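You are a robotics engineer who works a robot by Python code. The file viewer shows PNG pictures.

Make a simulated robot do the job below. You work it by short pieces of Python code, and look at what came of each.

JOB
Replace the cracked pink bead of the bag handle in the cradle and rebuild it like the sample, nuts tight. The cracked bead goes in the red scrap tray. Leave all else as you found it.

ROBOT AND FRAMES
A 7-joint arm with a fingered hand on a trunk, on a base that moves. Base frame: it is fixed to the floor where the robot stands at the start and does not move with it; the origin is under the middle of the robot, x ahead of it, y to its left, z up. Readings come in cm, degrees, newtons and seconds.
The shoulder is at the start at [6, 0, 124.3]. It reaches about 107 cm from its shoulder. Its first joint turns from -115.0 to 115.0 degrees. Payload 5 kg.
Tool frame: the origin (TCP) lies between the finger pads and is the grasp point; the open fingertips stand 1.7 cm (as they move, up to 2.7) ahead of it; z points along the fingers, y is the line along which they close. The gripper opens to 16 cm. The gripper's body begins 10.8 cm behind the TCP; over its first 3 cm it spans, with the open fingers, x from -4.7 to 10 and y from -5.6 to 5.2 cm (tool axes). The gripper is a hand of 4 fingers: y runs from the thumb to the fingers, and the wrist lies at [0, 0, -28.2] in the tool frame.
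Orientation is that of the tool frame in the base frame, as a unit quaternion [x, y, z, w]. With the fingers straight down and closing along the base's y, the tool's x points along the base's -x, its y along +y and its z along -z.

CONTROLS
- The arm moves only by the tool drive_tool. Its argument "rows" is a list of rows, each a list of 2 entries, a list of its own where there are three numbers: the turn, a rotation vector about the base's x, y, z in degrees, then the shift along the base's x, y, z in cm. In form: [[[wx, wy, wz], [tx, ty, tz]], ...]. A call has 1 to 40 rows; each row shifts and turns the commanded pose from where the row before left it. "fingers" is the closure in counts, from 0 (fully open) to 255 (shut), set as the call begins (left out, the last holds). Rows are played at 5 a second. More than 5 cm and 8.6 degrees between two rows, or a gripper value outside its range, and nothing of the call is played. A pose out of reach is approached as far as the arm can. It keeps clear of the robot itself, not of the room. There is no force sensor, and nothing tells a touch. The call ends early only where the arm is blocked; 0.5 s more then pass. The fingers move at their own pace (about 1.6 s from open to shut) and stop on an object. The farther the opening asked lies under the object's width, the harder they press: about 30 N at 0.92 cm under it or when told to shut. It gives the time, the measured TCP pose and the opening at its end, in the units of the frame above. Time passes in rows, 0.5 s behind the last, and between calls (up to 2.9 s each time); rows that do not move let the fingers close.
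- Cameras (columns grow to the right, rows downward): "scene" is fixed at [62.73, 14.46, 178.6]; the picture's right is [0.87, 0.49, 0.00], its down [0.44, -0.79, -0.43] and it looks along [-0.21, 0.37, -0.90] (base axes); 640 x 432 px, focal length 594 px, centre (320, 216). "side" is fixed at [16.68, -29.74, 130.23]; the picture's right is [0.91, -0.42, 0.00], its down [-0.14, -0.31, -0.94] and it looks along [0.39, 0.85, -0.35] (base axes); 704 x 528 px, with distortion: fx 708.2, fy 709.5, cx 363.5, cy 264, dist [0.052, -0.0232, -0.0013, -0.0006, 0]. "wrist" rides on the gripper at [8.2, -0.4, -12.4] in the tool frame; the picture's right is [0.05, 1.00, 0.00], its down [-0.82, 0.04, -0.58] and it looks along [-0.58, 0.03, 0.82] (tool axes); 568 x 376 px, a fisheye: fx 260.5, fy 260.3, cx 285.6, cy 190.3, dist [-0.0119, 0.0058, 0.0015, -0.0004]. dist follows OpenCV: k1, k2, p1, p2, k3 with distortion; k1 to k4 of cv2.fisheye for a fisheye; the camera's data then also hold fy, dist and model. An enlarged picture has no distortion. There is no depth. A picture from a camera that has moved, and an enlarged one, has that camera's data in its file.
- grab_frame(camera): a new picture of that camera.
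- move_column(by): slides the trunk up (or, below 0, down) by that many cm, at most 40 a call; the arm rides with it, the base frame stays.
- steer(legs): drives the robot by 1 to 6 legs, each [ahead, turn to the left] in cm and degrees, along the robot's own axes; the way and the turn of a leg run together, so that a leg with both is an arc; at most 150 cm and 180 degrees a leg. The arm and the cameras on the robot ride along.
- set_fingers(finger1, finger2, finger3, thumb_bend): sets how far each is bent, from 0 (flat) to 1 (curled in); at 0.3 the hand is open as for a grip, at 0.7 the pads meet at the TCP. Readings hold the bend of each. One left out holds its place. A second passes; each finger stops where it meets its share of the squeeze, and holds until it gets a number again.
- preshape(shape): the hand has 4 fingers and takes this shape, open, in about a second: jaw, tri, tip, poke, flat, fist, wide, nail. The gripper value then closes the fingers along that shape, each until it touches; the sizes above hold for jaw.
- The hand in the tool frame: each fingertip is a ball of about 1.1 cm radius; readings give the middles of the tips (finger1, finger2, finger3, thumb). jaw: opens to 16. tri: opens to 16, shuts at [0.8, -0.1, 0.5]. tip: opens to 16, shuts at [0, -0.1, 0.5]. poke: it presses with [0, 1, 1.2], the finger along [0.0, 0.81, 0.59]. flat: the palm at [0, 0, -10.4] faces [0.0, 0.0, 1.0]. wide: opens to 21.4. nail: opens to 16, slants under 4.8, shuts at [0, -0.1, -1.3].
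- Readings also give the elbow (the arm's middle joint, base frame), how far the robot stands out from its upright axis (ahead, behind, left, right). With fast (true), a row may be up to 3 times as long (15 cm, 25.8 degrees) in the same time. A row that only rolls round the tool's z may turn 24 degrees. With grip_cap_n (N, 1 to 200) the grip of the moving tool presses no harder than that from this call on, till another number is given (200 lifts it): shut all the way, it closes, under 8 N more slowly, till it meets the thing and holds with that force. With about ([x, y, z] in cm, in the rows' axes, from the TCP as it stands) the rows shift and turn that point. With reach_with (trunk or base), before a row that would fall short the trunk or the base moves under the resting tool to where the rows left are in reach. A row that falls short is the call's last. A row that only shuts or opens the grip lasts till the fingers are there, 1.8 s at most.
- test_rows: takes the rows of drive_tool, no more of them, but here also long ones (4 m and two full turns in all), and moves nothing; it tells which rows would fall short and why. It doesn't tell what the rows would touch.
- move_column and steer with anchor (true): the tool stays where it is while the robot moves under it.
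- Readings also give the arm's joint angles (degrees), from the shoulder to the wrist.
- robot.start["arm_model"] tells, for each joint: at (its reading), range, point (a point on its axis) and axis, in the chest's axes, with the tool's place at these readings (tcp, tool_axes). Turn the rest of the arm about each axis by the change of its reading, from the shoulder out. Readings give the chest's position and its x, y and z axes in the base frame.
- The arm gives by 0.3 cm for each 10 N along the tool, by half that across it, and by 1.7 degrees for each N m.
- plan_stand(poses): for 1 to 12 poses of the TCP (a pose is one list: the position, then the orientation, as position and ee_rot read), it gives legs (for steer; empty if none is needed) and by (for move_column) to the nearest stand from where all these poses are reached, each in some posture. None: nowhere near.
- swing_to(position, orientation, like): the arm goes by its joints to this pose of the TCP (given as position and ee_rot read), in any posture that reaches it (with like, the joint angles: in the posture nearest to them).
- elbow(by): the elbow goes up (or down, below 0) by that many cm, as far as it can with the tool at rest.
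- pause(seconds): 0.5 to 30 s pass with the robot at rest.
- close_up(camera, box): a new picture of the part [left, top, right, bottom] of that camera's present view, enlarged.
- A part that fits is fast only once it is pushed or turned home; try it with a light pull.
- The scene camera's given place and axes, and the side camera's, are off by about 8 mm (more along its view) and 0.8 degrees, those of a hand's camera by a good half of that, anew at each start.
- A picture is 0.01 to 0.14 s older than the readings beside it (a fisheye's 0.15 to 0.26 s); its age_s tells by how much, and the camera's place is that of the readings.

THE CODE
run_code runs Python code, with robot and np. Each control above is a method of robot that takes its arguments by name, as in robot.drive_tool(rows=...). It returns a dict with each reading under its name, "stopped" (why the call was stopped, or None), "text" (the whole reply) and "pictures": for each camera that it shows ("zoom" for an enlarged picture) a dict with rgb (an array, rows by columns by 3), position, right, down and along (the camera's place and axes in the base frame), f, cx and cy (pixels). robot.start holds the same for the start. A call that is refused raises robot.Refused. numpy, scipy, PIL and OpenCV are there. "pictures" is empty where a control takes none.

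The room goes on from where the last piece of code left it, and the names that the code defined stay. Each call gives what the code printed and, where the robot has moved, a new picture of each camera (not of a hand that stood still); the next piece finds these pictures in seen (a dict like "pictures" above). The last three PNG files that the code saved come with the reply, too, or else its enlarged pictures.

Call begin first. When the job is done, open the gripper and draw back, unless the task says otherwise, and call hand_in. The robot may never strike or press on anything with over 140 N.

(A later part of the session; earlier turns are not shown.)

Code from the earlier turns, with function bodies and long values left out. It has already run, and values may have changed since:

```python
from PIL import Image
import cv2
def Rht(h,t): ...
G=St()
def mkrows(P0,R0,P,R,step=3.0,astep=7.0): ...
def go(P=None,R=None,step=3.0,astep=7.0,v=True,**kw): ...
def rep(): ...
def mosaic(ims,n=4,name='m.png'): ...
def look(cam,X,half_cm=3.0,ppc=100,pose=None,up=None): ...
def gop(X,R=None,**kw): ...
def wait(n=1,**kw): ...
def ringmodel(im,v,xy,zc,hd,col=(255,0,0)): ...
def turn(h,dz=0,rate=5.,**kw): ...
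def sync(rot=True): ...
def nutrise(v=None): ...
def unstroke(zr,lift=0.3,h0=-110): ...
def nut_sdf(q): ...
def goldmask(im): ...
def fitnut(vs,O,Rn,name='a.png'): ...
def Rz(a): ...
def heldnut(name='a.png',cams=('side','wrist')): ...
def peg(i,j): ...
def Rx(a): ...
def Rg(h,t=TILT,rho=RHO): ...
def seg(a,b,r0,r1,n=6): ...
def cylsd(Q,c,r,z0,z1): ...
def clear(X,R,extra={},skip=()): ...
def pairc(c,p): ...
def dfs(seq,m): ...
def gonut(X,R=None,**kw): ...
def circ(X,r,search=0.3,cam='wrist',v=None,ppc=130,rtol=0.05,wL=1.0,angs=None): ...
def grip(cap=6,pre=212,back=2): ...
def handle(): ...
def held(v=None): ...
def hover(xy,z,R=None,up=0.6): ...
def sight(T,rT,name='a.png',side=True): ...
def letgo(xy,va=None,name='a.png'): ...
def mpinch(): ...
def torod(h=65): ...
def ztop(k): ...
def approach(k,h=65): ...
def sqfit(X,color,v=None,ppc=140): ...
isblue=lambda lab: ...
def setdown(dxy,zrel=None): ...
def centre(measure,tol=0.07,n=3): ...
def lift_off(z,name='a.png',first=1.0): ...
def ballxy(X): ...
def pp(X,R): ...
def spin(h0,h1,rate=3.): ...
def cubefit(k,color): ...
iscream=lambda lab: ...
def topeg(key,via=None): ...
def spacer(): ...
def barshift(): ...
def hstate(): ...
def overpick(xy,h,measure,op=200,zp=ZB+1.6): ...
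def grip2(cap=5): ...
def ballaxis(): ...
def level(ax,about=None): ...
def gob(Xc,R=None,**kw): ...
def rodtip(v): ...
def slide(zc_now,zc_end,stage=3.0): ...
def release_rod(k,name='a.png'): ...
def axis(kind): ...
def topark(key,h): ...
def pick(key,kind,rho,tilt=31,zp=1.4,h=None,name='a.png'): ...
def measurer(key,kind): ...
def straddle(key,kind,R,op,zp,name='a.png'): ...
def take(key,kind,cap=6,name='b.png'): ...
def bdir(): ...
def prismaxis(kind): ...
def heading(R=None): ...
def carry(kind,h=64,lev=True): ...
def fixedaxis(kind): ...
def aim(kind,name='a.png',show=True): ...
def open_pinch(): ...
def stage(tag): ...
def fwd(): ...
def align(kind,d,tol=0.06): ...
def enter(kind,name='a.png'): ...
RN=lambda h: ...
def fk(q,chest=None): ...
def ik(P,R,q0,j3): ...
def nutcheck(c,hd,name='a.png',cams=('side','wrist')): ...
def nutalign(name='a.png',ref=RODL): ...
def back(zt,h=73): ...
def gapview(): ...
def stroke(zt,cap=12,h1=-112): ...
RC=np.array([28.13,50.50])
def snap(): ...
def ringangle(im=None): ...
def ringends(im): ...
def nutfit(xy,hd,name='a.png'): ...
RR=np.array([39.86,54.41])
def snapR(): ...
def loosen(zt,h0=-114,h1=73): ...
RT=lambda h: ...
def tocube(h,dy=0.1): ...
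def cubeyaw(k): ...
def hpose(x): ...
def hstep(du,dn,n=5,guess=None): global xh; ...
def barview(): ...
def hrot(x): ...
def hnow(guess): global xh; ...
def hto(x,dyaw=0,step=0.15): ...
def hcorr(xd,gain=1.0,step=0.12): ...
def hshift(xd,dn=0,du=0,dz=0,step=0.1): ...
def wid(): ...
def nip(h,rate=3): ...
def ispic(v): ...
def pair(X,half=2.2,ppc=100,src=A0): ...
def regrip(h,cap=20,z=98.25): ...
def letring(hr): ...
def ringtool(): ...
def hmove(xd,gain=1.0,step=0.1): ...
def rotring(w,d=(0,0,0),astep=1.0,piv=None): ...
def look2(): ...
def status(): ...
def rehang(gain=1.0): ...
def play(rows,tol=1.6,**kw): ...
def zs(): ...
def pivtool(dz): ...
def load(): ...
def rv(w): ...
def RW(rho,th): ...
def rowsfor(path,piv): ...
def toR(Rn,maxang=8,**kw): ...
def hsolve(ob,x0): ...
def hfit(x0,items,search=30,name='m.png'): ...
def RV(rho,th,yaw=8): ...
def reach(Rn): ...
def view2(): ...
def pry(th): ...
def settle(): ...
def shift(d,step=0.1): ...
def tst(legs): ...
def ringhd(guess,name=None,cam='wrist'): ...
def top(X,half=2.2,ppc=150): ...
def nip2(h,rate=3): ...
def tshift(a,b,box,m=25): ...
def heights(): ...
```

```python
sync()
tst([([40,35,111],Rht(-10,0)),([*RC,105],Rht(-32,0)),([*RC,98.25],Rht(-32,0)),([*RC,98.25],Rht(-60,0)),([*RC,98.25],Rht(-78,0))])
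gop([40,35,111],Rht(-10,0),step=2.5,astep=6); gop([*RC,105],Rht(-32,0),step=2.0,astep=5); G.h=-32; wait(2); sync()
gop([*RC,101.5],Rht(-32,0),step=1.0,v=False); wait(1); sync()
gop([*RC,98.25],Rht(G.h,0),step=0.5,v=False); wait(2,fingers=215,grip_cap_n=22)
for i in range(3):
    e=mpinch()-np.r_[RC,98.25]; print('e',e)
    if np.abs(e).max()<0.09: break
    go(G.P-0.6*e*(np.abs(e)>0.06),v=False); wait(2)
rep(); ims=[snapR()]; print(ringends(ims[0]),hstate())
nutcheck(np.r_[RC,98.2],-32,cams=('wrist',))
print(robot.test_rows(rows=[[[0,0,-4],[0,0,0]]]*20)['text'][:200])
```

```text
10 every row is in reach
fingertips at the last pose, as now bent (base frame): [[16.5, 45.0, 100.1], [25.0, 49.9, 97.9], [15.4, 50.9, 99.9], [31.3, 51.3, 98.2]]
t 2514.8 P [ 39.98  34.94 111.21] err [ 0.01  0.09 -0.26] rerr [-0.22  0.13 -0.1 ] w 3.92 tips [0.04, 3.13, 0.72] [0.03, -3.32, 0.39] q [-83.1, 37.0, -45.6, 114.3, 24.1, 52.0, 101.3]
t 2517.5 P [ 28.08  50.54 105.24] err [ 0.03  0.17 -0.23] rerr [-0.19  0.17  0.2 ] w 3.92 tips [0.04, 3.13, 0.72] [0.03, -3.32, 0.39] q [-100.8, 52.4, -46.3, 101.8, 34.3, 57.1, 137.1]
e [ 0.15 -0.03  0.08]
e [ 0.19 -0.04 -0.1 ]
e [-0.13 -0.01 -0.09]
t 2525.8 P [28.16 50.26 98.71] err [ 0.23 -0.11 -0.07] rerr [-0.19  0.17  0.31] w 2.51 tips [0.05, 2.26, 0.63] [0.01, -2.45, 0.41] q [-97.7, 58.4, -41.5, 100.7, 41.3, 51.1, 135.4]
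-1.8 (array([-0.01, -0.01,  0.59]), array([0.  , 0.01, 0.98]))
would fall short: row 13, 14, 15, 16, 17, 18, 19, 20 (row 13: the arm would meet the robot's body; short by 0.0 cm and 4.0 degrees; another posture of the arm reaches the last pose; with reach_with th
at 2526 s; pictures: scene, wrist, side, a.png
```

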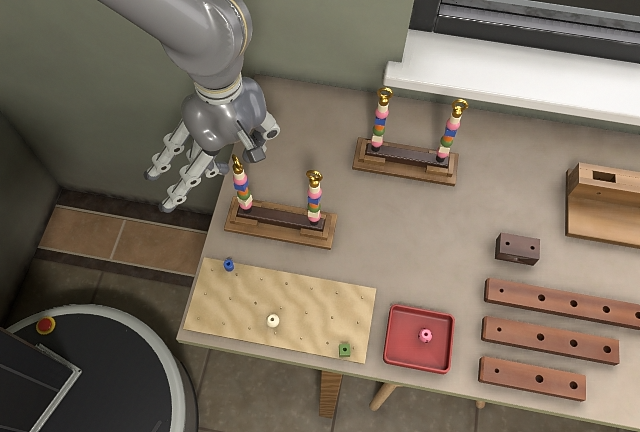

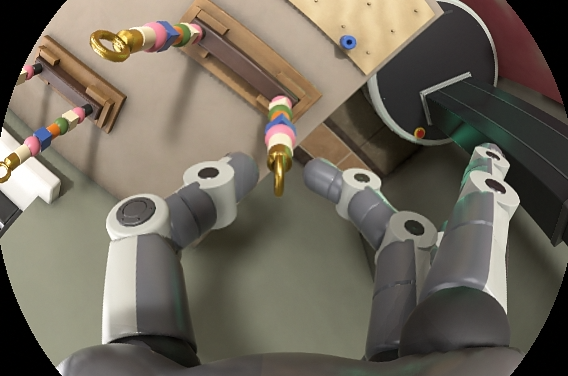

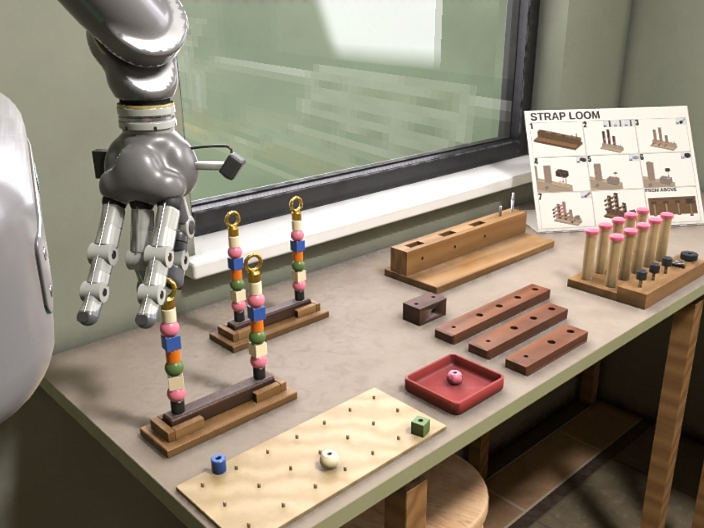

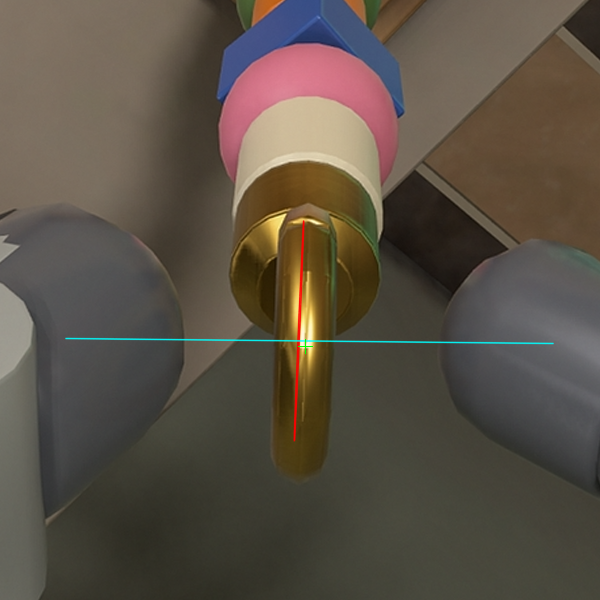

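```python
wait(2,fingers=238,grip_cap_n=22)
G.r=robot.set_fingers(finger2=0.725,thumb_bend=0.725); t=G.r['fingertips']; print(round(t[1][1]-t[3][1],2),t[1],t[3],G.r['bend'])
ims=[snapR()]; last=-32
try:
    for h in [-44,-54,-63,-71,-79]:
        a,t,hs=nip2(h)
        if np.isfinite(a): last=G.h+(a+2.1)/0.84
        if not np.isfinite(a) or a>21 or t[1][1]<0.5 or t[1][2]<0.1 or np.abs(hs[0][:2]).max()>0.2: break
finally:
    turn(round(last)-8,rate=4); wait(3,fingers=200)
turn(round(last),rate=4); wait(2); ims.append(snapR()); print('free ring',G.h+(ringends(ims[-1])+2.1)/0.84,hstate(),G.r['fingertips'])
mosaic(ims,4,'a.png')
```

```text
2.06 [-0.02, 1.04, 0.5] [0.02, -1.02, 0.11] [0.03, 0.71, 0.02, 0.7]
t 2530.7 P [27.99 50.43 98.9 ] err [0.09 0.04 0.12] rerr [-0.13  0.3   0.31] w 11.87 tips [0.01, 0.73, 0.37] [-0.01, -0.76, 0.12] q [-99.4, 59.6, -44.0, 100.7, 43.5, 53.2, 145.0]
   hand -44 a 1.4 ring -39.8 gap 1.54 tip z 0.29 0.19 (array([-0.03, -0.02,  0.6 ]), array([-0.03,  0.01,  0.98]))
t 2532.8 P [28.   50.42 98.86] err [0.12 0.01 0.08] rerr [-0.05  0.15 -0.  ] w 12.15 tips [0.01, 0.73, 0.38] [0.0, -0.92, 0.19] q [-100.9, 60.9, -46.2, 100.8, 45.5, 54.7, 153.6]
   hand -54 a 4.3 ring -46.4 gap 1.89 tip z 0.3 0.06 (array([-0.1 ,  0.18,  0.6 ]), array([-0.07,  0.04,  0.98]))
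t 2534.8 P [27.92 50.45 98.74] err [ 0.05  0.02 -0.04] rerr [-0.11  0.47  0.07] w 12.47 tips [0.0, 0.56, 0.41] [0.03, -1.14, 0.37] q [-102.1, 62.0, -47.9, 100.7, 46.9, 56.5, 161.1]
   hand -63 a 12.6 ring -45.5 gap 1.64 tip z 0.41 0.3 (array([-0.06, -0.04,  0.6 ]), array([-0.05,  0.  ,  0.98]))
t 2536.2 P [28.06 50.66 98.93] err [0.2  0.21 0.15] rerr [-0.07 -0.09  0.38] w 12.27 tips [0.02, 0.85, 0.45] [0.0, -1.07, 0.21] q [-103.4, 63.0, -49.6, 100.9, 48.3, 57.5, 167.9]
   hand -71 a nan ring nan gap 1.92 tip z 0.45 0.21 (array([-0.09,  0.12,  0.59]), array([-0.07,  0.04,  0.98]))
t 2538.1 P [28.07 50.64 98.93] err [0.19 0.23 0.15] rerr [0.   0.26 0.41] w 12.08 tips [0.02, 0.85, 0.45] [0.03, -0.86, 0.13] q [-100.7, 60.7, -45.9, 100.8, 45.4, 54.4, 153.4]
t 2540.3 P [28.03 50.47 98.84] err [0.13 0.07 0.06] rerr [ 0.11 -0.04 -0.05] w 3.46 tips [0.04, 2.65, 0.61] [0.01, -2.95, 0.48] q [-99.8, 59.7, -44.3, 101.0, 44.1, 52.8, 147.2]
free ring -46.23809523809524 (array([-0.11, -0.01,  0.59]), array([-0.05,  0.  ,  0.98])) [[3.01, 12.43, -1.58], [0.04, 2.65, 0.61], [-3.03, 12.4, -1.54], [0.01, -2.95, 0.48]]
at 2541 s; pictures: scene, wrist, side, a.png
```

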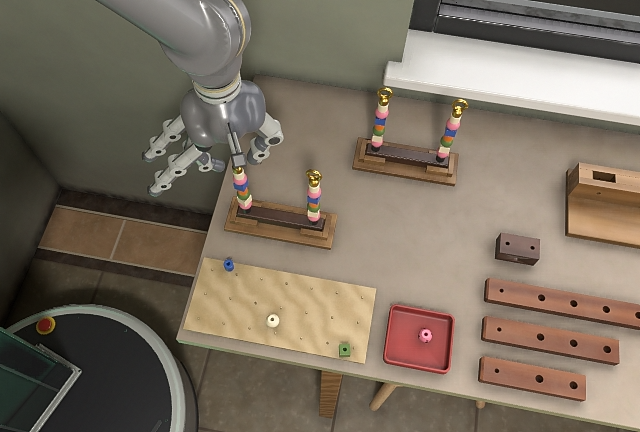

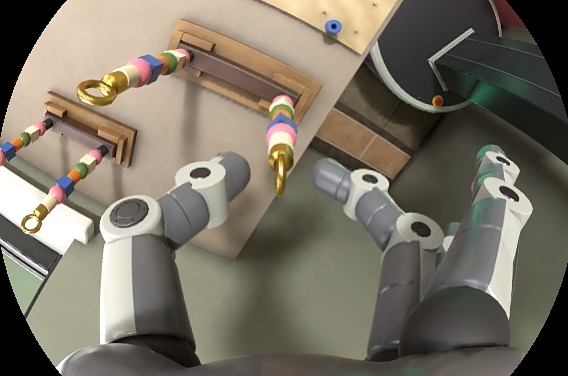

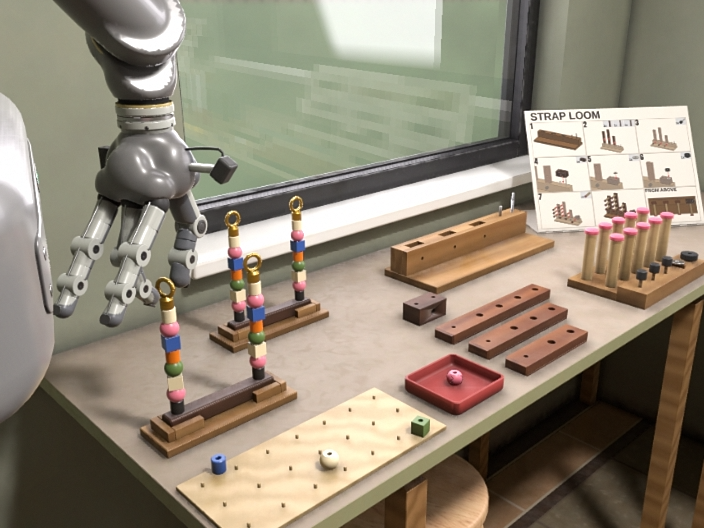

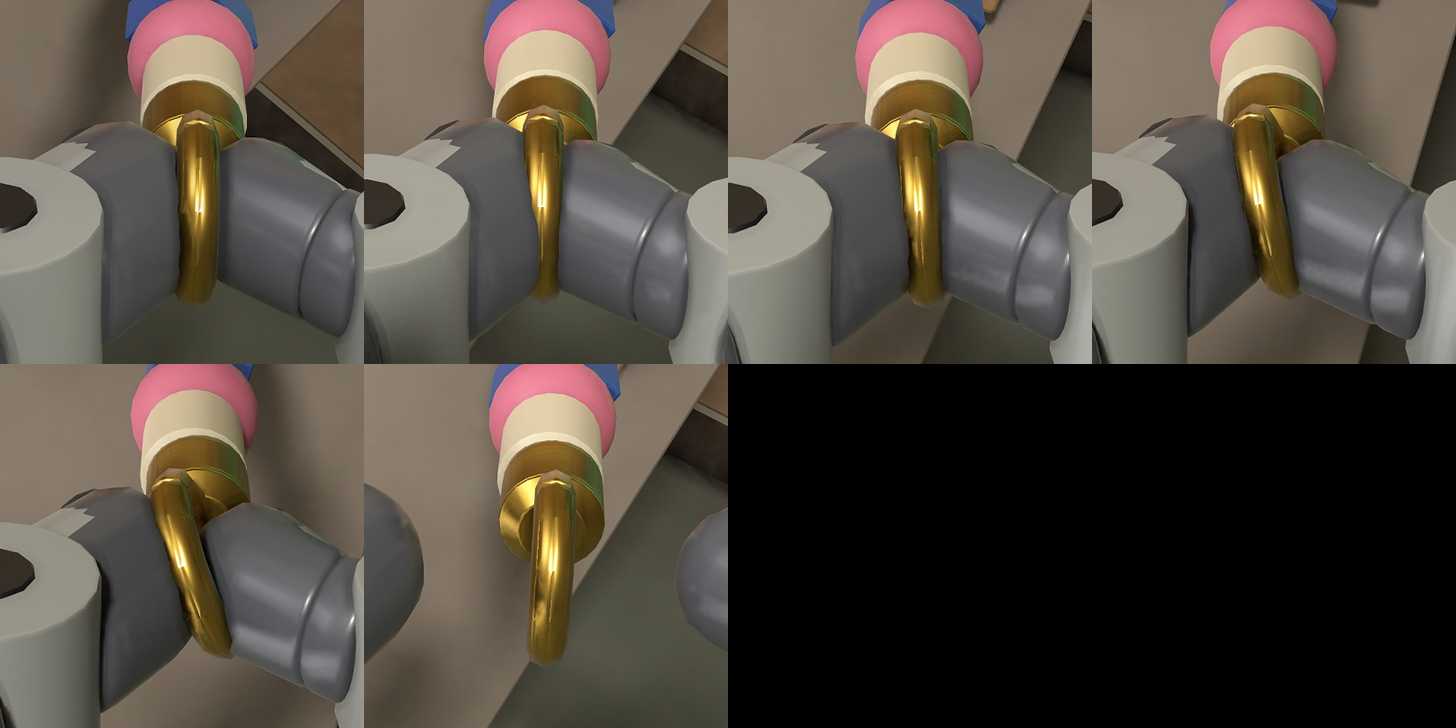

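```python
wait(2,fingers=185); sync(); shift([0,0,8],step=1.0)
tst([([40,35,111],Rht(-10,0)),([48,8,113],Rht(20,0))])
gop([40,35,111],Rht(-10,0),step=2.5,astep=5); wait(2); sync()
rows=mkrows(G.P,G.R,np.array([48,8,113.]),Rht(20,0),2.5,6.0); t=robot.test_rows(rows=rows)['text']; print(t[:100])
if t.startswith('every'): go([48,8,113.],Rht(20,0),step=2.5,astep=6)
G.r=robot.preshape(shape='jaw'); wait(4,fingers=0,grip_cap_n=200); G.r=robot.pause(seconds=15)
print(hstate(),G.r['gripper_width'],G.r['elbow'])
heights()
ims=[]
for C,hds in ((np.array(RC),[-53,-46,-39]),(np.array(RR),[5,12,19])):
    v=look('scene',[*C,97.8],2.0,100); vs_=look('side',[*C,97.8],2.0,100)
    for hd in hds:
        im=v['rgb'].copy(); ringmodel(im,v,C,98.2,hd); cv2.putText(im,str(hd),(5,25),0,0.8,(255,255,255),2); ims.append(im)
    im=vs_['rgb'].copy(); ringmodel(im,vs_,C,98.2,hds[1]); ims.append(im)
mosaic(ims,4,'b.png')
Image.fromarray(robot.close_up(camera='side',box=[120,180,360,460])['pictures']['zoom']['rgb']).save('c.png')
```

```text
t 2543.6 P [ 28.01  50.4  106.87] err [ 0.   -0.02  0.  ] rerr [ 0.11 -0.04 -0.16] w 4.38 tips [0.03, 3.19, 0.54] [-0.03, -3.5, 0.41] q [-103.7, 52.4, -50.6, 102.5, 35.5, 60.1, 149.0]
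7 every row is in reach
fingertips at the last pose, as now bent (base frame): [[55.2, -2.8, 114.9], [49.2, 4.8, 112.8], [49.5, -4.8, 114.9], [46.9, 11.1, 113.0]]
t 2545.7 P [ 40.02  34.73 111.4 ] err [ 0.05 -0.12 -0.07] rerr [0.25 0.21 0.48] w 4.38 tips [0.03, 3.19, 0.54] [-0.03, -3.5, 0.41] q [-82.7, 36.4, -45.4, 114.7, 24.1, 51.8, 100.5]
every row is in reach
fingertips at the last pose, as now bent (base frame): [[55.1, -2.7, 114.5], [
t 2549.1 P [ 48.     8.08 113.05] err [-0.    0.08  0.05] rerr [0.34 0.06 0.15] w 4.38 tips [0.03, 3.19, 0.54] [-0.03, -3.5, 0.41] q [-47.7, 25.6, -42.3, 124.8, 16.0, 45.5, 44.1]
(array([-0.11, -0.01,  0.58]), array([-0.05,  0.  ,  0.98])) 15.95 [20.87, 12.31, 169.5]
Lnut [-1.29  2.6   0.86]
Lpink [-0.28  1.87  0.95]
Lbar [-7.32  2.1   0.98]
Rnut [-1.96  1.94  0.97]
Rbar [-10.31   5.53   0.98]
at 2566 s; pictures: scene, wrist, side, a.png, b.png, c.png
```

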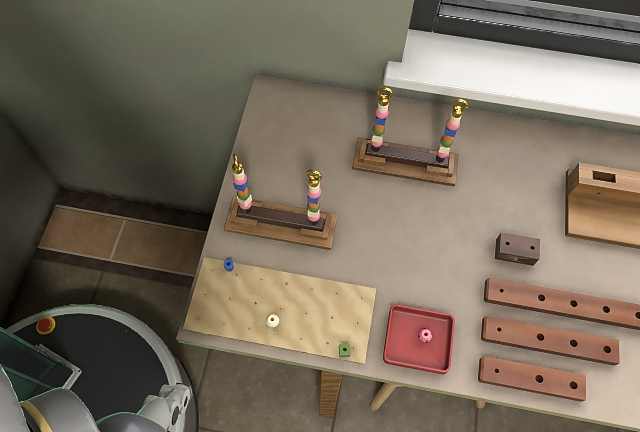

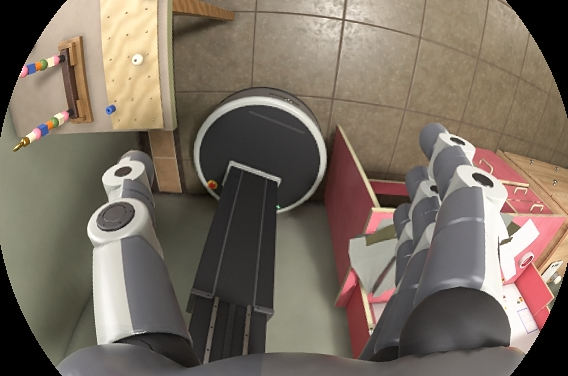

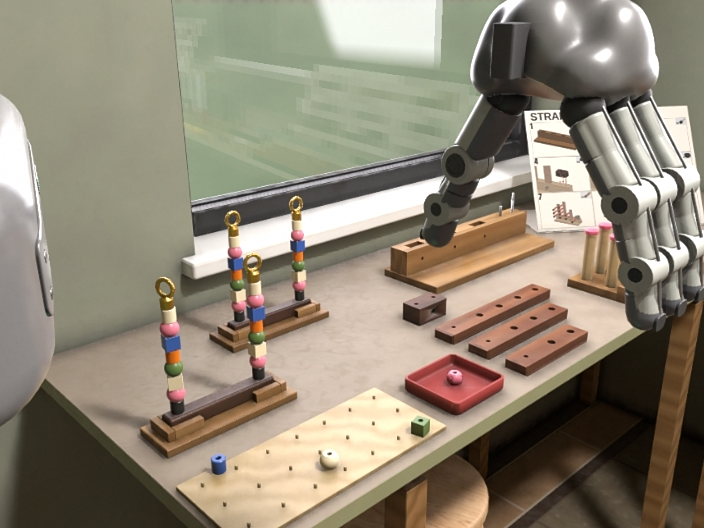

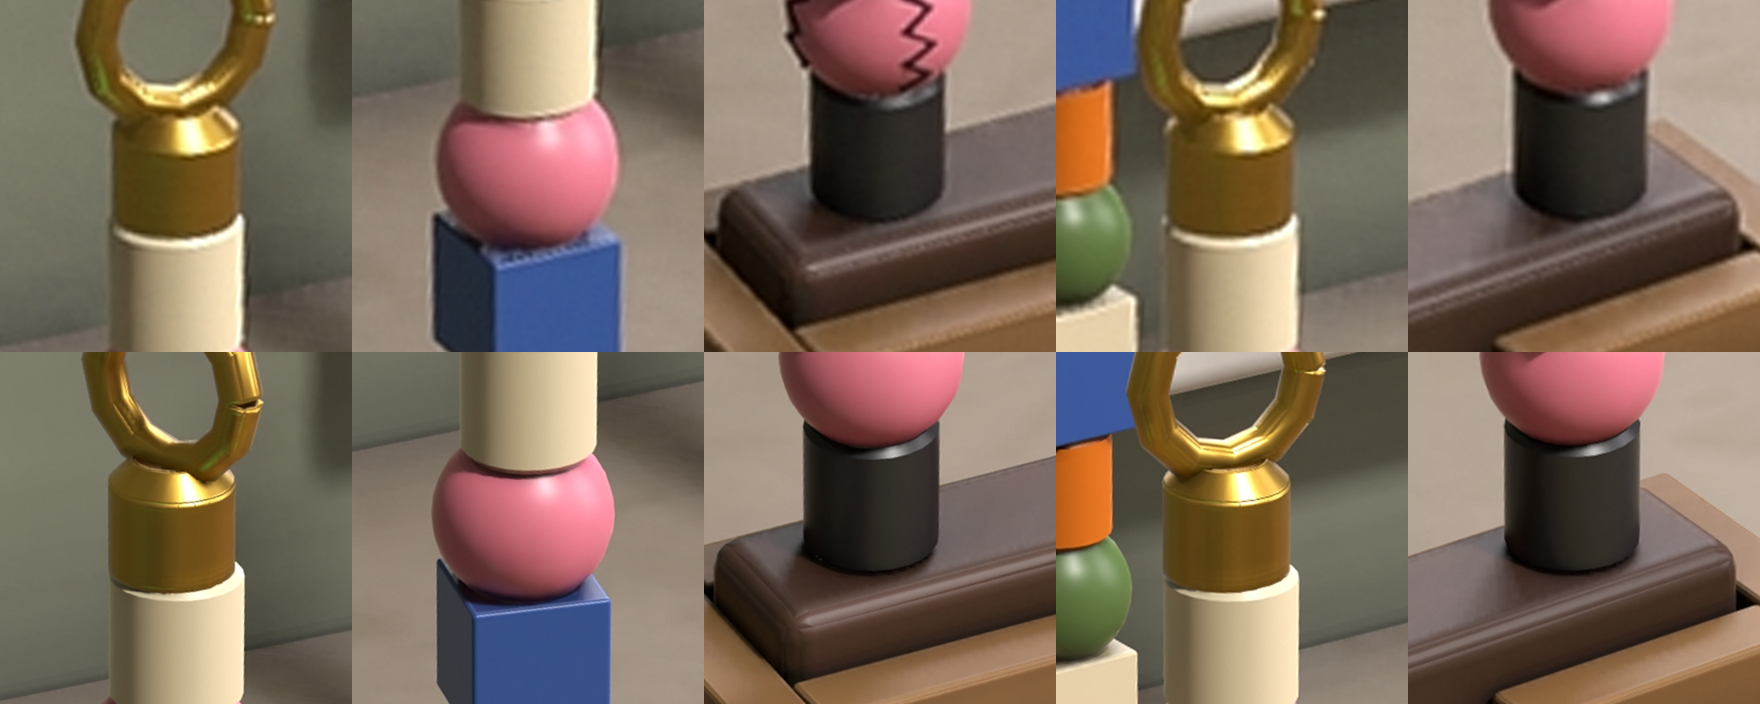

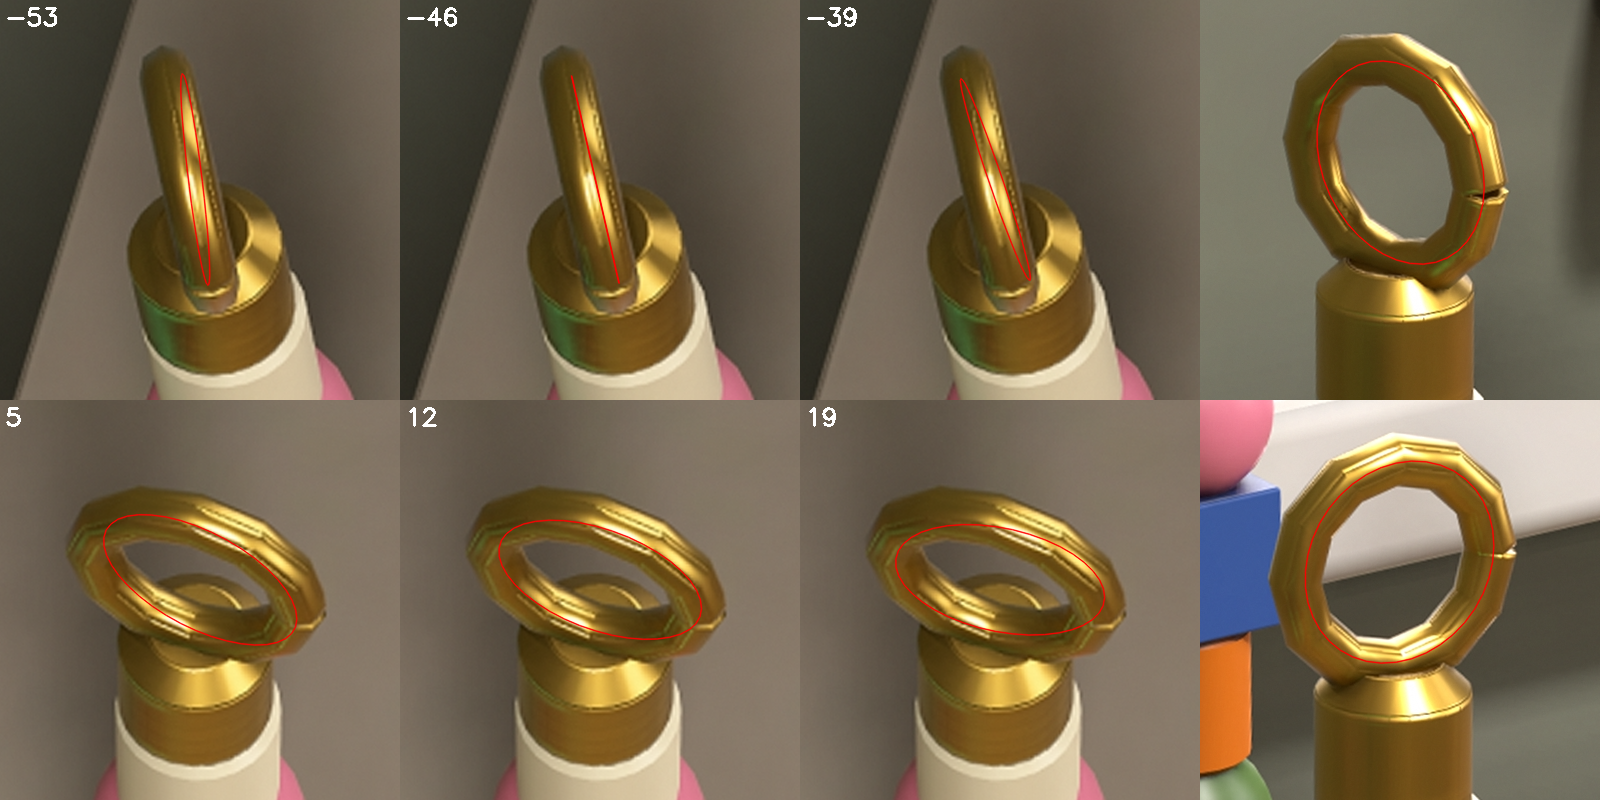

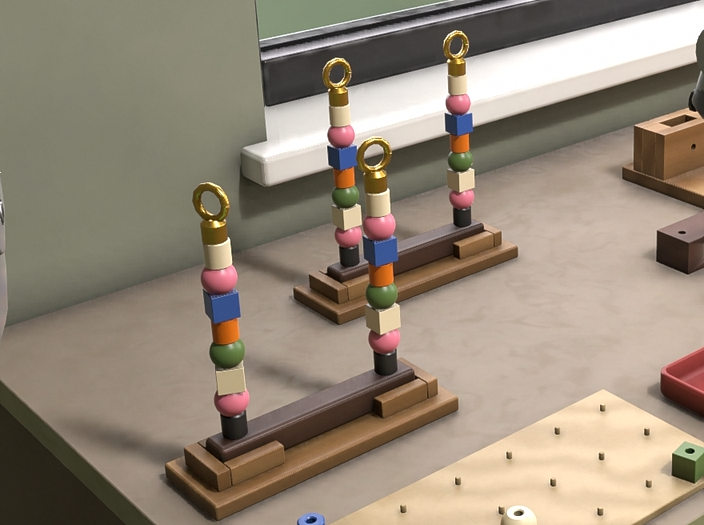

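Request:
hand_in()

```text
Handed in.
```

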